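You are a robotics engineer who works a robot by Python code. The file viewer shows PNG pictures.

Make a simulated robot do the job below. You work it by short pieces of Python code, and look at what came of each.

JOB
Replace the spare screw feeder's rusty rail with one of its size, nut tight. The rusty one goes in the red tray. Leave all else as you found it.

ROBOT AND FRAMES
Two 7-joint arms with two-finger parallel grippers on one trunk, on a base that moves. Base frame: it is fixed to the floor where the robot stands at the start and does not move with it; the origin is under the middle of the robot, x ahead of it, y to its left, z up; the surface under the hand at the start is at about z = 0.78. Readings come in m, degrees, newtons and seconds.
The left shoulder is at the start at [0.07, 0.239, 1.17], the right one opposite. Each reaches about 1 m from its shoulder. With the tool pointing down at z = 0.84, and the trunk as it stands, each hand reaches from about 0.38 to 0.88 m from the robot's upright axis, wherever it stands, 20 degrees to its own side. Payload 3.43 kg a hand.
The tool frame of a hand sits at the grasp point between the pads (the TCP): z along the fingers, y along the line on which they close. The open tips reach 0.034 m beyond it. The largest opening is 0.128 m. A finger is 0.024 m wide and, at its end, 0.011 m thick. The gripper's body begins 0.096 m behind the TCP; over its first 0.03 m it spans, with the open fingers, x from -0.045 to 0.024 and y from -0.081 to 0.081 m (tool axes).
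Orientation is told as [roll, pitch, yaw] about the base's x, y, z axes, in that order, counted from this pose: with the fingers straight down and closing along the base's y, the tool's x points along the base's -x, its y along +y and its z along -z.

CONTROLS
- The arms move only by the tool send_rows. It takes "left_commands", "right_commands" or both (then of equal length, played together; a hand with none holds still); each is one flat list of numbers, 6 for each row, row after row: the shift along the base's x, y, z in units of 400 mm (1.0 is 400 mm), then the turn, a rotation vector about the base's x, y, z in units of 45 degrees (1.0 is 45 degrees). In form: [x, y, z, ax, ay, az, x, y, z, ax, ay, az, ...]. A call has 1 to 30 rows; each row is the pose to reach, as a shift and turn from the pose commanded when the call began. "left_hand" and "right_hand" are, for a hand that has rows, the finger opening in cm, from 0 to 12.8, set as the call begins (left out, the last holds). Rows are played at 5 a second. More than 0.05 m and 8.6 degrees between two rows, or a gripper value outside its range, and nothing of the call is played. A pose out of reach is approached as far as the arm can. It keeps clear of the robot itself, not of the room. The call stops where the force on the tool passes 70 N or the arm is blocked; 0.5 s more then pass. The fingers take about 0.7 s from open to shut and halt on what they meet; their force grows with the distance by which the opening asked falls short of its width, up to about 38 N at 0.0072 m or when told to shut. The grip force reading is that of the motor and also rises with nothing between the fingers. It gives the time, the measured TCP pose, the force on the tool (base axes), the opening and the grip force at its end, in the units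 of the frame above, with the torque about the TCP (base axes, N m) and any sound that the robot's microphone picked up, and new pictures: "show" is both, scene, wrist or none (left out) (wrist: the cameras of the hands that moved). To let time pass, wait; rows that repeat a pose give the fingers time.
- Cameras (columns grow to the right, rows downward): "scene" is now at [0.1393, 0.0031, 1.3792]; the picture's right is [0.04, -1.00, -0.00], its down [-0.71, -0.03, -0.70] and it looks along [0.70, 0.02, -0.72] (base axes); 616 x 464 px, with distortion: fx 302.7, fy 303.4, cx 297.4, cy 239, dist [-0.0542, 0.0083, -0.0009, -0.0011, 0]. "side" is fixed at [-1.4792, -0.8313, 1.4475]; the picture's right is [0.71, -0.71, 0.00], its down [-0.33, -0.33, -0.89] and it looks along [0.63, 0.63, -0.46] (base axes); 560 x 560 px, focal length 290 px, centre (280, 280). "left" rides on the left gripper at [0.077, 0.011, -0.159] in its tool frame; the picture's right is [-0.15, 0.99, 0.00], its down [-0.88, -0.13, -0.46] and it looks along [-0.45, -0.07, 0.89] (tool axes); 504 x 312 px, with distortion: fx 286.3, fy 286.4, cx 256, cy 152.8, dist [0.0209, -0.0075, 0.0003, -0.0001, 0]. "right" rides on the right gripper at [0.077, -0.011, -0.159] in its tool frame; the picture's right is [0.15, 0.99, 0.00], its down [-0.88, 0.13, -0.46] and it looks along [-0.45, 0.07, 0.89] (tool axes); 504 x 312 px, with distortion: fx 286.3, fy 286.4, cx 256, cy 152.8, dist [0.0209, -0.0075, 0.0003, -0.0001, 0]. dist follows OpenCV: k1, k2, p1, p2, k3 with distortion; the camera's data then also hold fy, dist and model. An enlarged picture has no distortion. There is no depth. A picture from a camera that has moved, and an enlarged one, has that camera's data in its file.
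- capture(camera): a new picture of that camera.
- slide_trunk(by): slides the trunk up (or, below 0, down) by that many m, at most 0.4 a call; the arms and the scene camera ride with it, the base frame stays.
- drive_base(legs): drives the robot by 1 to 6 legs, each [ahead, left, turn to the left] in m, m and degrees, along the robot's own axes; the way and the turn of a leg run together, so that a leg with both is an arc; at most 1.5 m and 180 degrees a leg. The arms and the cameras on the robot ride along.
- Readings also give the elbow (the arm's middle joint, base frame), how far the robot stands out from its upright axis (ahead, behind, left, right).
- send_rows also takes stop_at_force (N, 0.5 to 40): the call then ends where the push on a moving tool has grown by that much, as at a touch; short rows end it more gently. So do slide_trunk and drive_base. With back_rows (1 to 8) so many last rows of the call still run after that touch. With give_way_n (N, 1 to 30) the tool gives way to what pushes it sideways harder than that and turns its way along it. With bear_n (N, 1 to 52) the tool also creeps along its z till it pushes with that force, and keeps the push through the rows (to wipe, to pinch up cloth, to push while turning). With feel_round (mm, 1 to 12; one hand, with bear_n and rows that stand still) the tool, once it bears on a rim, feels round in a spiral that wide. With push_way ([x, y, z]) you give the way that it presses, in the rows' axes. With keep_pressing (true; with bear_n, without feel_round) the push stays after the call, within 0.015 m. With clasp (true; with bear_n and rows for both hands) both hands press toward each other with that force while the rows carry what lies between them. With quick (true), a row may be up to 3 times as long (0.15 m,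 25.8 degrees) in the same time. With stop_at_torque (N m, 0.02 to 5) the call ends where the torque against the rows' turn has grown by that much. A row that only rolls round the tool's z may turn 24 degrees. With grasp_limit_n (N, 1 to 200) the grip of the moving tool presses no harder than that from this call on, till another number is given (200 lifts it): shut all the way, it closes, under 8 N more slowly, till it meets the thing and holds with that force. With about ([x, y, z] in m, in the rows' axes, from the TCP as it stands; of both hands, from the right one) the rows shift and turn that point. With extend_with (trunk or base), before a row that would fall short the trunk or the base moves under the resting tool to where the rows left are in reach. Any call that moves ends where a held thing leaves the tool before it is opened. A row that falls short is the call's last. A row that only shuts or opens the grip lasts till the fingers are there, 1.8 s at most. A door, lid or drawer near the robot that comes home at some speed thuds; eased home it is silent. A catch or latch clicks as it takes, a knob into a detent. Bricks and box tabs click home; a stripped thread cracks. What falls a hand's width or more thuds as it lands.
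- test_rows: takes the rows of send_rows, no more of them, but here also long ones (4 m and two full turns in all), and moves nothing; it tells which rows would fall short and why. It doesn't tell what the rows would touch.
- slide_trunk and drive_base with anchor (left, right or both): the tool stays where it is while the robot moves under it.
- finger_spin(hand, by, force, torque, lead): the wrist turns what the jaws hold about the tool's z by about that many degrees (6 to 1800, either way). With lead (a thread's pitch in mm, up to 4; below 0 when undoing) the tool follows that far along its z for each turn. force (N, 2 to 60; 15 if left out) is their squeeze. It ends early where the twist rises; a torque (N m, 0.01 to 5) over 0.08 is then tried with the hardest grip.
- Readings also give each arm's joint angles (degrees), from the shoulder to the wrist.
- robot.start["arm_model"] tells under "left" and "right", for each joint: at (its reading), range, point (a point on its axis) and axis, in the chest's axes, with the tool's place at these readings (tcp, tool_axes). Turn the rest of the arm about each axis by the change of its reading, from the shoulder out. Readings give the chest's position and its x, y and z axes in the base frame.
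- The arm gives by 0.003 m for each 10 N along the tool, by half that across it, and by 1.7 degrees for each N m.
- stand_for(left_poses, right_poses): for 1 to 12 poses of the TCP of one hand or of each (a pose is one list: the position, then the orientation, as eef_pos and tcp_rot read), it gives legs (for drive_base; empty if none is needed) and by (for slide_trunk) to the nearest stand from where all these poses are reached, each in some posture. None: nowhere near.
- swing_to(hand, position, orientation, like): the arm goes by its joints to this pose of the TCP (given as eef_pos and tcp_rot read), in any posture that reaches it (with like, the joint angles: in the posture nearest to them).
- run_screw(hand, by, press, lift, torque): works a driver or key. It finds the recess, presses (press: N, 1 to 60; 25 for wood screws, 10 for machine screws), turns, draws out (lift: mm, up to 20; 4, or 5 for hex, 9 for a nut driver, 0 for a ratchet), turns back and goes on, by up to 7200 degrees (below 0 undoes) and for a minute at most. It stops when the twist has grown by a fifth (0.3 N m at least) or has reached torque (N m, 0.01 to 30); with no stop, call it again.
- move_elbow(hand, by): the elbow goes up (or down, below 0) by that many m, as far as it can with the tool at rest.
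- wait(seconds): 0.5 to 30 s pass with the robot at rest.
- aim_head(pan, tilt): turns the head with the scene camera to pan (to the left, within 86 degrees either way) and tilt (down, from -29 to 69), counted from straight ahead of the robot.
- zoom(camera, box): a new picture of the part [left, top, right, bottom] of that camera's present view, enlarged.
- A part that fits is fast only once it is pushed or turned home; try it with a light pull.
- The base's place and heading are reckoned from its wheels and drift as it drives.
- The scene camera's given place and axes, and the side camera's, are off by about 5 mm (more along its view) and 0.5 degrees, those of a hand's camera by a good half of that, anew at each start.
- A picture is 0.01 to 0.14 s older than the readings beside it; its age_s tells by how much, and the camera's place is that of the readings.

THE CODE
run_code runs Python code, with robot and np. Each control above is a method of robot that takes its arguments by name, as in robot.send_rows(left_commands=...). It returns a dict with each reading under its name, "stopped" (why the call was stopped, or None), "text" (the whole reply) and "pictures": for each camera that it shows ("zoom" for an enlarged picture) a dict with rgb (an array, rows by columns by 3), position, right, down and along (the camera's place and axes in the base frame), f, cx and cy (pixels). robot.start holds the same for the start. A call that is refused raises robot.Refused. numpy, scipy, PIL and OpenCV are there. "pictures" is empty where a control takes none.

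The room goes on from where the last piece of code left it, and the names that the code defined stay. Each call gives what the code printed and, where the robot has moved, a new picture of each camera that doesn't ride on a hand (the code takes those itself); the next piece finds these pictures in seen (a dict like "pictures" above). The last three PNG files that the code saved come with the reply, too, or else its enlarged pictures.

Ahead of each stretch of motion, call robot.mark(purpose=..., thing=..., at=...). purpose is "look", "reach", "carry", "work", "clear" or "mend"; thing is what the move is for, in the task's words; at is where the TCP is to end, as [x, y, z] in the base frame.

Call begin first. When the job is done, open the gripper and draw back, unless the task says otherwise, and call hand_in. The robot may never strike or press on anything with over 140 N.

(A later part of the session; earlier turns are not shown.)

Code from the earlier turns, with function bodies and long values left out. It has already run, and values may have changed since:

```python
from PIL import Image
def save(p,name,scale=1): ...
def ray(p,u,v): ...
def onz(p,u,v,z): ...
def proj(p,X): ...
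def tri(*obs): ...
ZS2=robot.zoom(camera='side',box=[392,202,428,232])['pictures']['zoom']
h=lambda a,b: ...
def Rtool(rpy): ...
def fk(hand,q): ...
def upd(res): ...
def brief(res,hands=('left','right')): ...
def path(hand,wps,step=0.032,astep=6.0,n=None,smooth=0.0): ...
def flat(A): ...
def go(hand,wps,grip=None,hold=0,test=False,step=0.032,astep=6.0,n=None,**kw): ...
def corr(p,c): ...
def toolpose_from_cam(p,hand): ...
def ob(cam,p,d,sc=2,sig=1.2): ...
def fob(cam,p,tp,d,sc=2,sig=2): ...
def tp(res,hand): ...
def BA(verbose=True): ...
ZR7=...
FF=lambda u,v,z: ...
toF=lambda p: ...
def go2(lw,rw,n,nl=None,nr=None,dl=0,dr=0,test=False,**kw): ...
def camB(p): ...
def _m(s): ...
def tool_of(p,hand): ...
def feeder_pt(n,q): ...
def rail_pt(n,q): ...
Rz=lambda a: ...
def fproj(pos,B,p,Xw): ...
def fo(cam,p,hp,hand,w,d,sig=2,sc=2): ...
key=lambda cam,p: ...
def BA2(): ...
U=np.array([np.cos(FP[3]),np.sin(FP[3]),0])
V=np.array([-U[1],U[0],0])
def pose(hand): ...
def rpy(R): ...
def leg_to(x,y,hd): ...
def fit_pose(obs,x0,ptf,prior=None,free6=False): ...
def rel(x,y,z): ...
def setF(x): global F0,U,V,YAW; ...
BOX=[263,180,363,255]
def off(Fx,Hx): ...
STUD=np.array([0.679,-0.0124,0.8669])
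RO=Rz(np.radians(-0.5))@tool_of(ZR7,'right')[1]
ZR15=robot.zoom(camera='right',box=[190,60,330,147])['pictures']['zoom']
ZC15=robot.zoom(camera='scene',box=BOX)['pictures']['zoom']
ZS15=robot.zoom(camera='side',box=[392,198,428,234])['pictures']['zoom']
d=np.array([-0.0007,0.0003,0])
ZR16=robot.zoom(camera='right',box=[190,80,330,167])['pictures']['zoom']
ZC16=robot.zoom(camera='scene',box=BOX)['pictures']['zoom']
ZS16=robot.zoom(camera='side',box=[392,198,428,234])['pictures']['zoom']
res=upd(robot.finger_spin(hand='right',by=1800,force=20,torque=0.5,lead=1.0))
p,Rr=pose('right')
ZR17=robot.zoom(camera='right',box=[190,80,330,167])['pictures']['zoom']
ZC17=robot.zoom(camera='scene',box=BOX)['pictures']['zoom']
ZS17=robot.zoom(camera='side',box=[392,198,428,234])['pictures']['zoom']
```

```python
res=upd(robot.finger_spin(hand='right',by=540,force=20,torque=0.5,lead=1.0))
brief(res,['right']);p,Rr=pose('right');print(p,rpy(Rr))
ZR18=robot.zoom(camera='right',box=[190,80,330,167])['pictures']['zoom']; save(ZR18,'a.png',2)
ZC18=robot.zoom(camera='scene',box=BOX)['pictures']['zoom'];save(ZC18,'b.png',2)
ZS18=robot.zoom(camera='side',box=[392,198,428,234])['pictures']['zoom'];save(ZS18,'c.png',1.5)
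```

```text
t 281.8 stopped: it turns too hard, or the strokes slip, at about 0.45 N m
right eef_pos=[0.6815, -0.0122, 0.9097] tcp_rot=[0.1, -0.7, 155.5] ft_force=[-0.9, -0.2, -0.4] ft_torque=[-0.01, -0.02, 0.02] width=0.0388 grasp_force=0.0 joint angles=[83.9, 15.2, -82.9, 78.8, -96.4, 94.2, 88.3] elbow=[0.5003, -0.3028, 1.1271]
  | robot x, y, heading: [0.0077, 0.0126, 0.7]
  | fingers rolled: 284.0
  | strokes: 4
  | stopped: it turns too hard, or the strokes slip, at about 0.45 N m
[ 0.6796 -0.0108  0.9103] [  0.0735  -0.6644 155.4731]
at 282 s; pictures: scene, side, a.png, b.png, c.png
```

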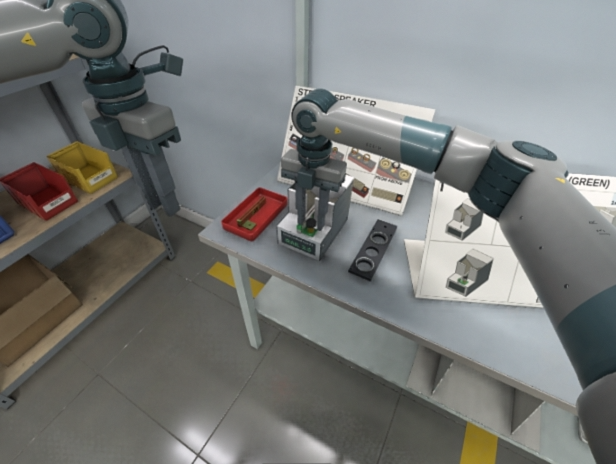

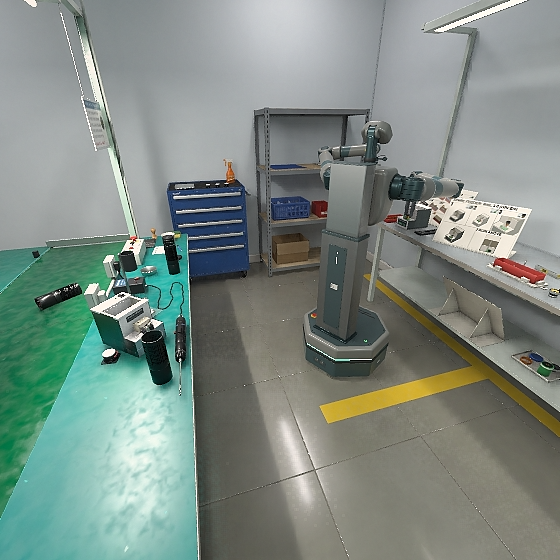

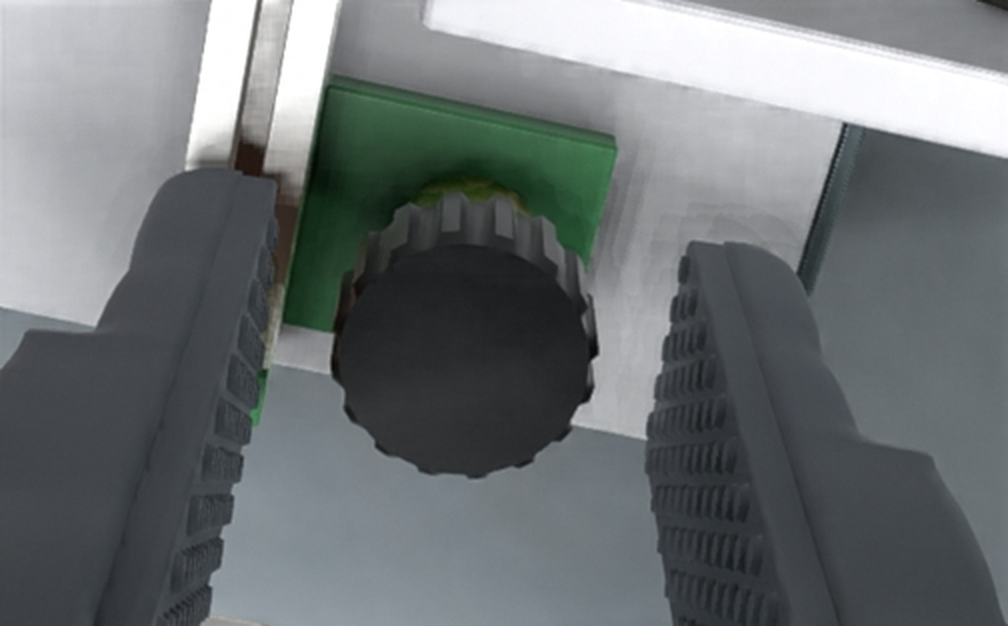

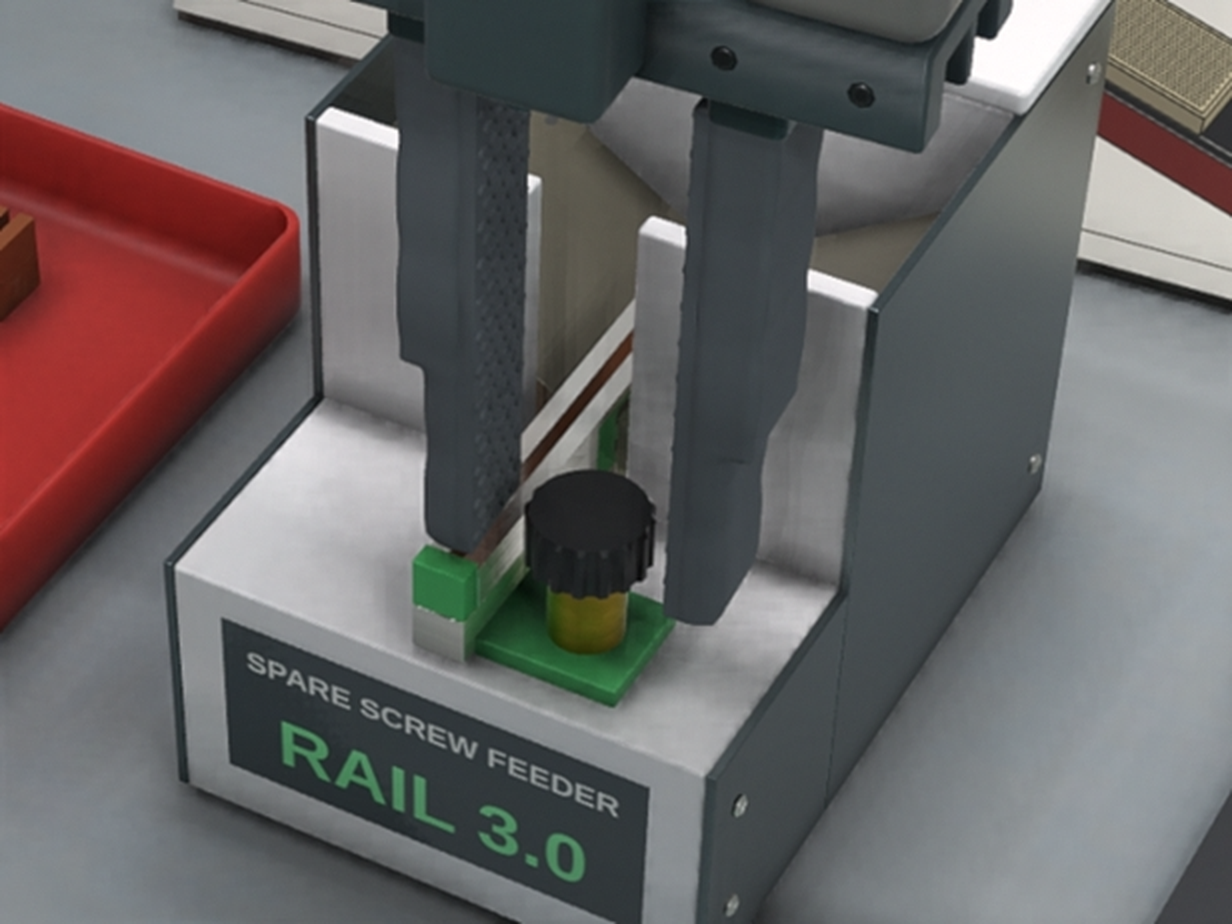

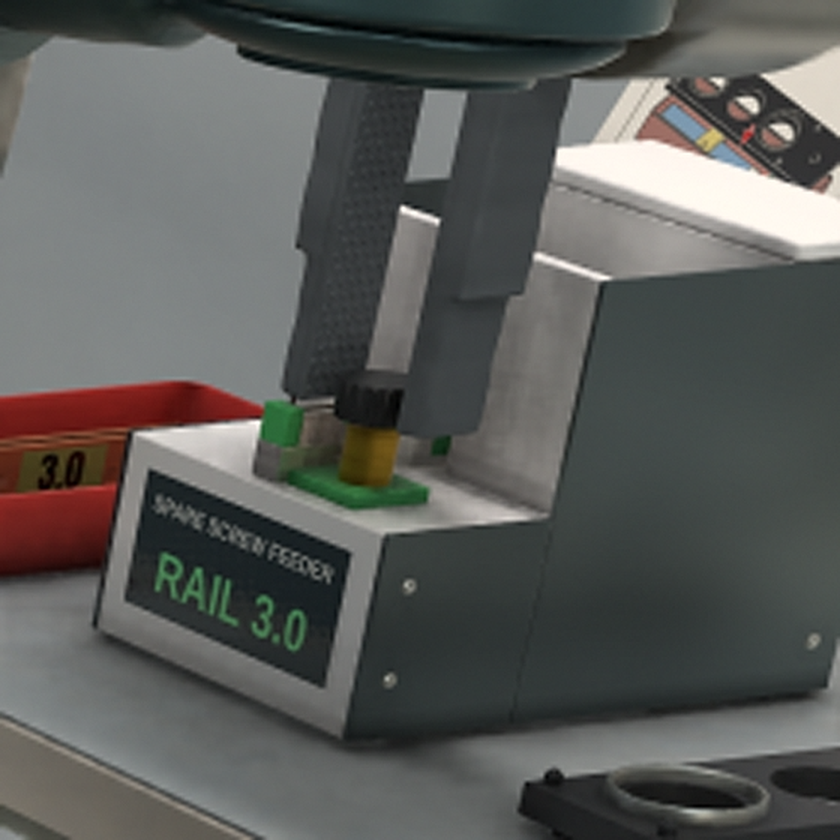

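```python
robot.mark(purpose='clear',thing='nut, tight on the new rail',at=[0.50,-0.18,1.08])
p,Rr=pose('right')
res=go('right',[(p+[0,0,0.05],None),(p+[-0.04,-0.03,0.115],None),([0.50,-0.18,1.08],None)])
brief(res)
ZC19=robot.zoom(camera='scene',box=[215,160,365,272])['pictures']['zoom'];save(ZC19,'a.png',2)
ZS19=robot.zoom(camera='side',box=[392,202,428,232])['pictures']['zoom']
Image.fromarray(np.hstack([ZS2['rgb'],ZS19['rgb']])).resize((1680,840),Image.LANCZOS).save('b.png')
ZC20=robot.zoom(camera='scene',box=BOX)['pictures']['zoom'];save(ZC20,'c.png',2)
```

```text
t 285.6 stopped: None
left eef_pos=[0.5315, 0.2413, 1.0801] tcp_rot=[0.1, 0.2, 151.4] ft_force=[-0.1, -0.8, -0.3] ft_torque=[-0.02, 0.03, 0.02] width=0.0277 grasp_force=0.1 joint angles=[109.5, 45.7, -91.1, 113.9, -72.5, 96.0, 39.6] elbow=[0.3744, 0.5402, 1.2746]
right eef_pos=[0.4993, -0.1843, 1.0787] tcp_rot=[0.0, -0.7, 155.5] ft_force=[-0.9, 0.0, -0.4] ft_torque=[-0.01, -0.02, 0.02] width=0.0388 grasp_force=0.0 joint angles=[101.9, 44.5, -79.7, 119.9, -72.5, 101.4, 103.3] elbow=[0.4027, -0.5013, 1.2388]
  | right joints allow a turn about the tool's z of: [70.0, -270.0]
  | robot x, y, heading: [0.0077, 0.0126, 0.7]
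at 286 s; pictures: scene, side, a.png, b.png, c.png
```

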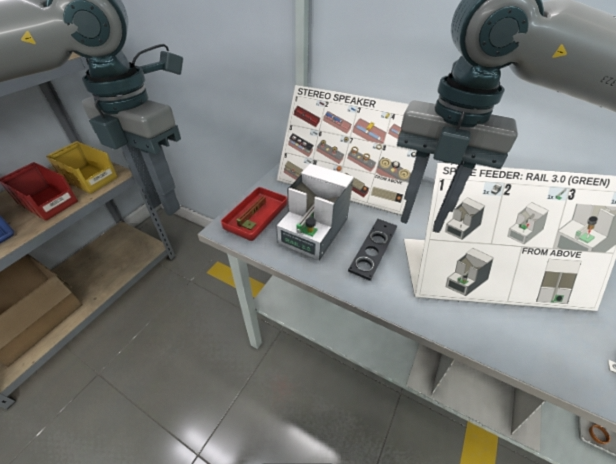

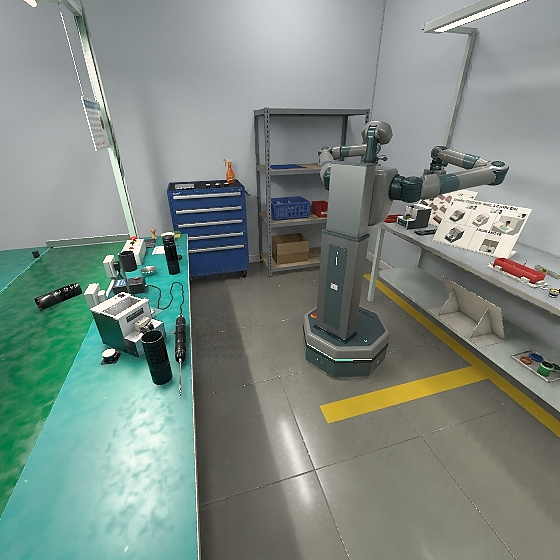

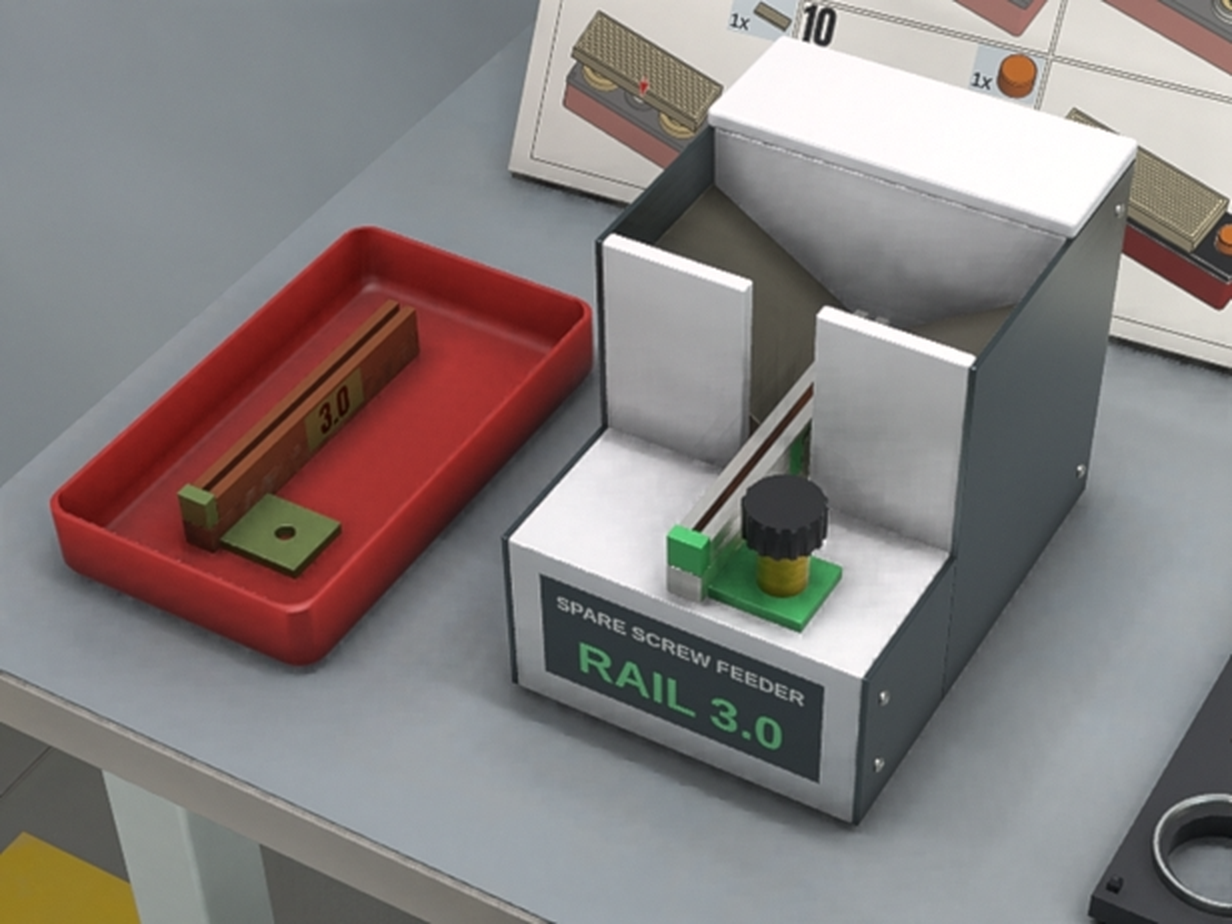

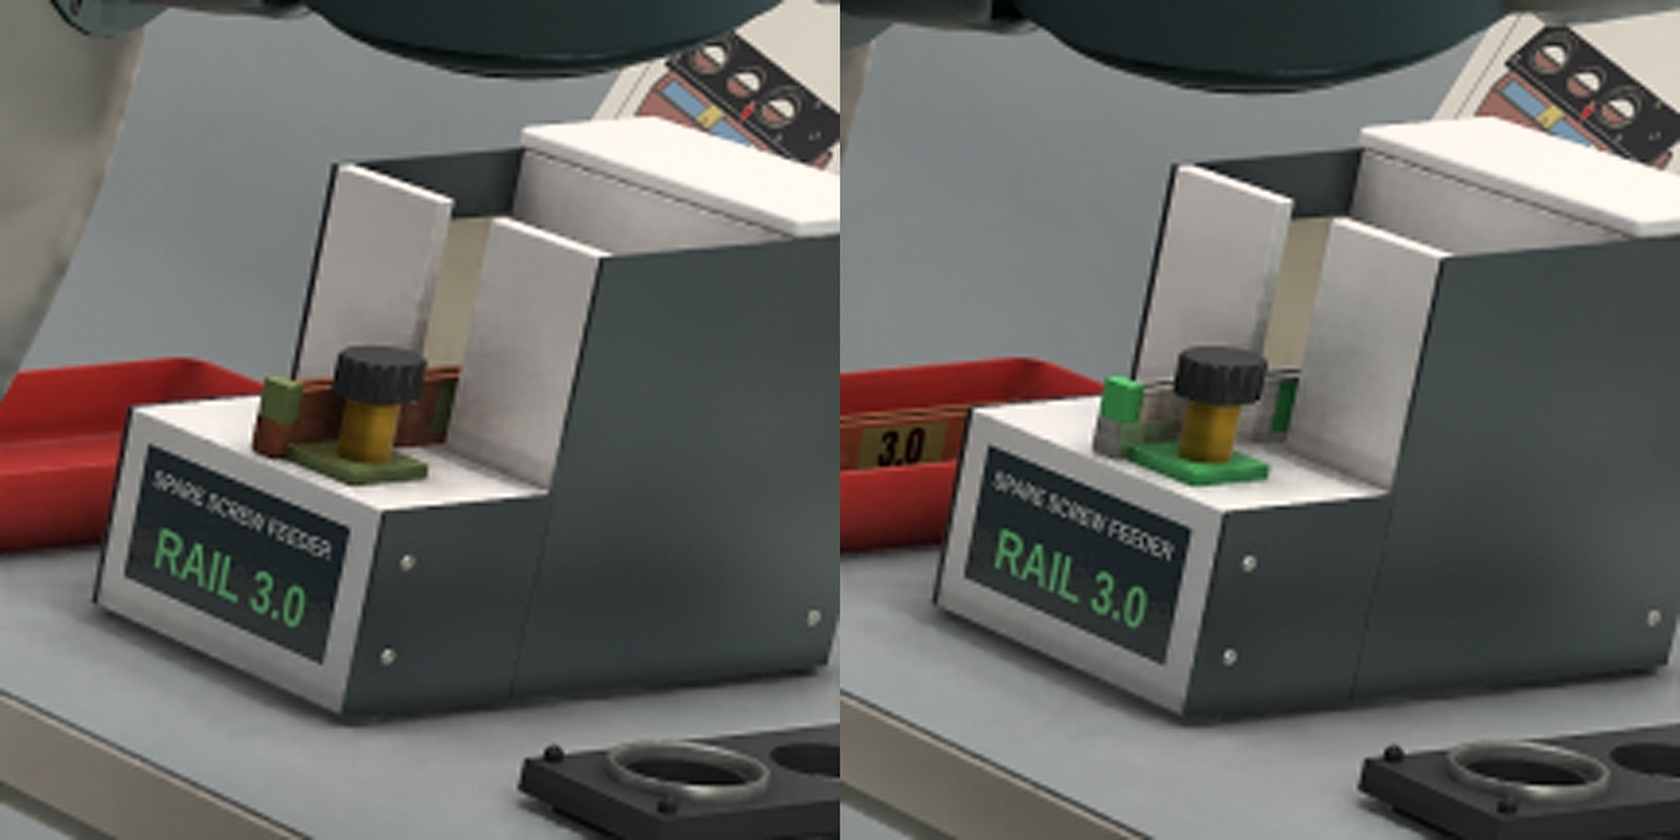

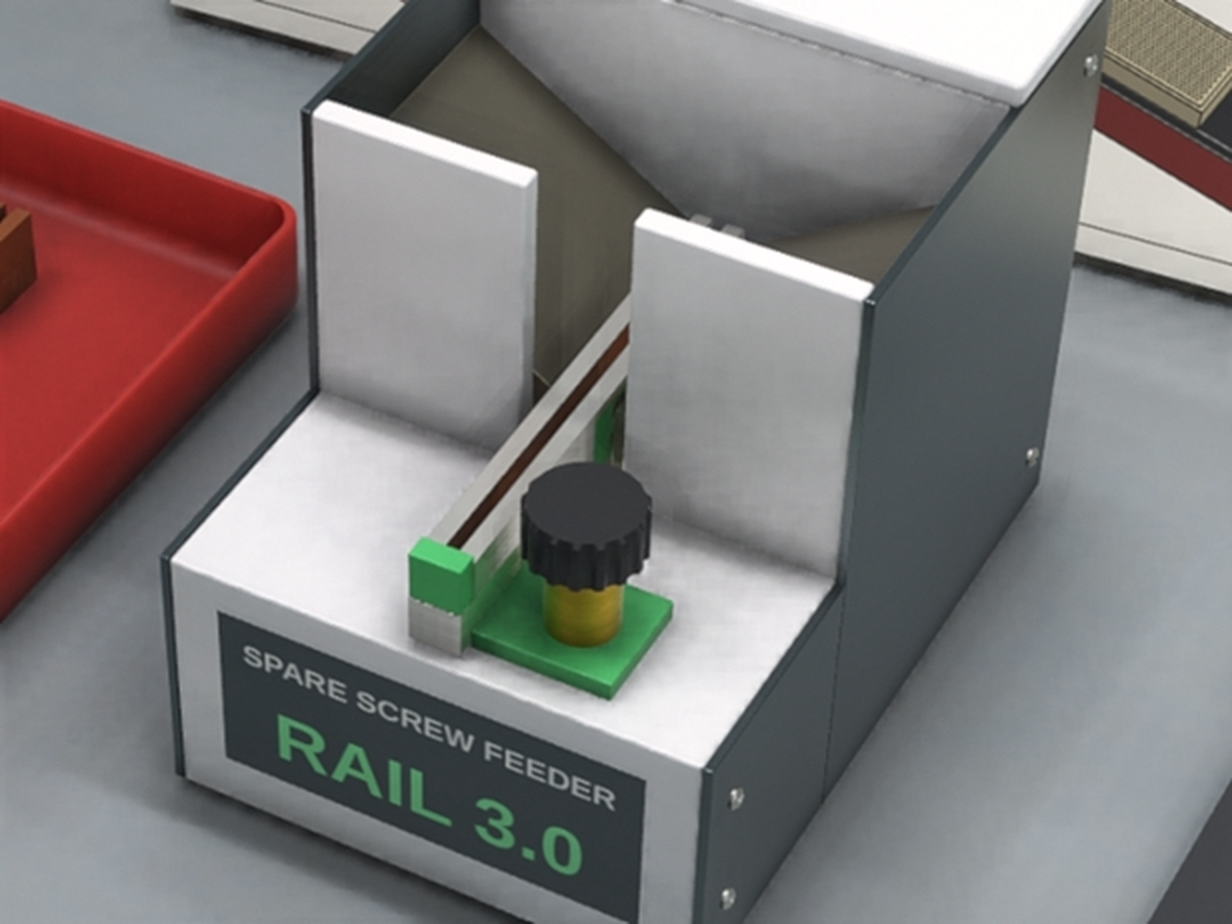

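Request:
hand_in()

```text
Handed in.
```

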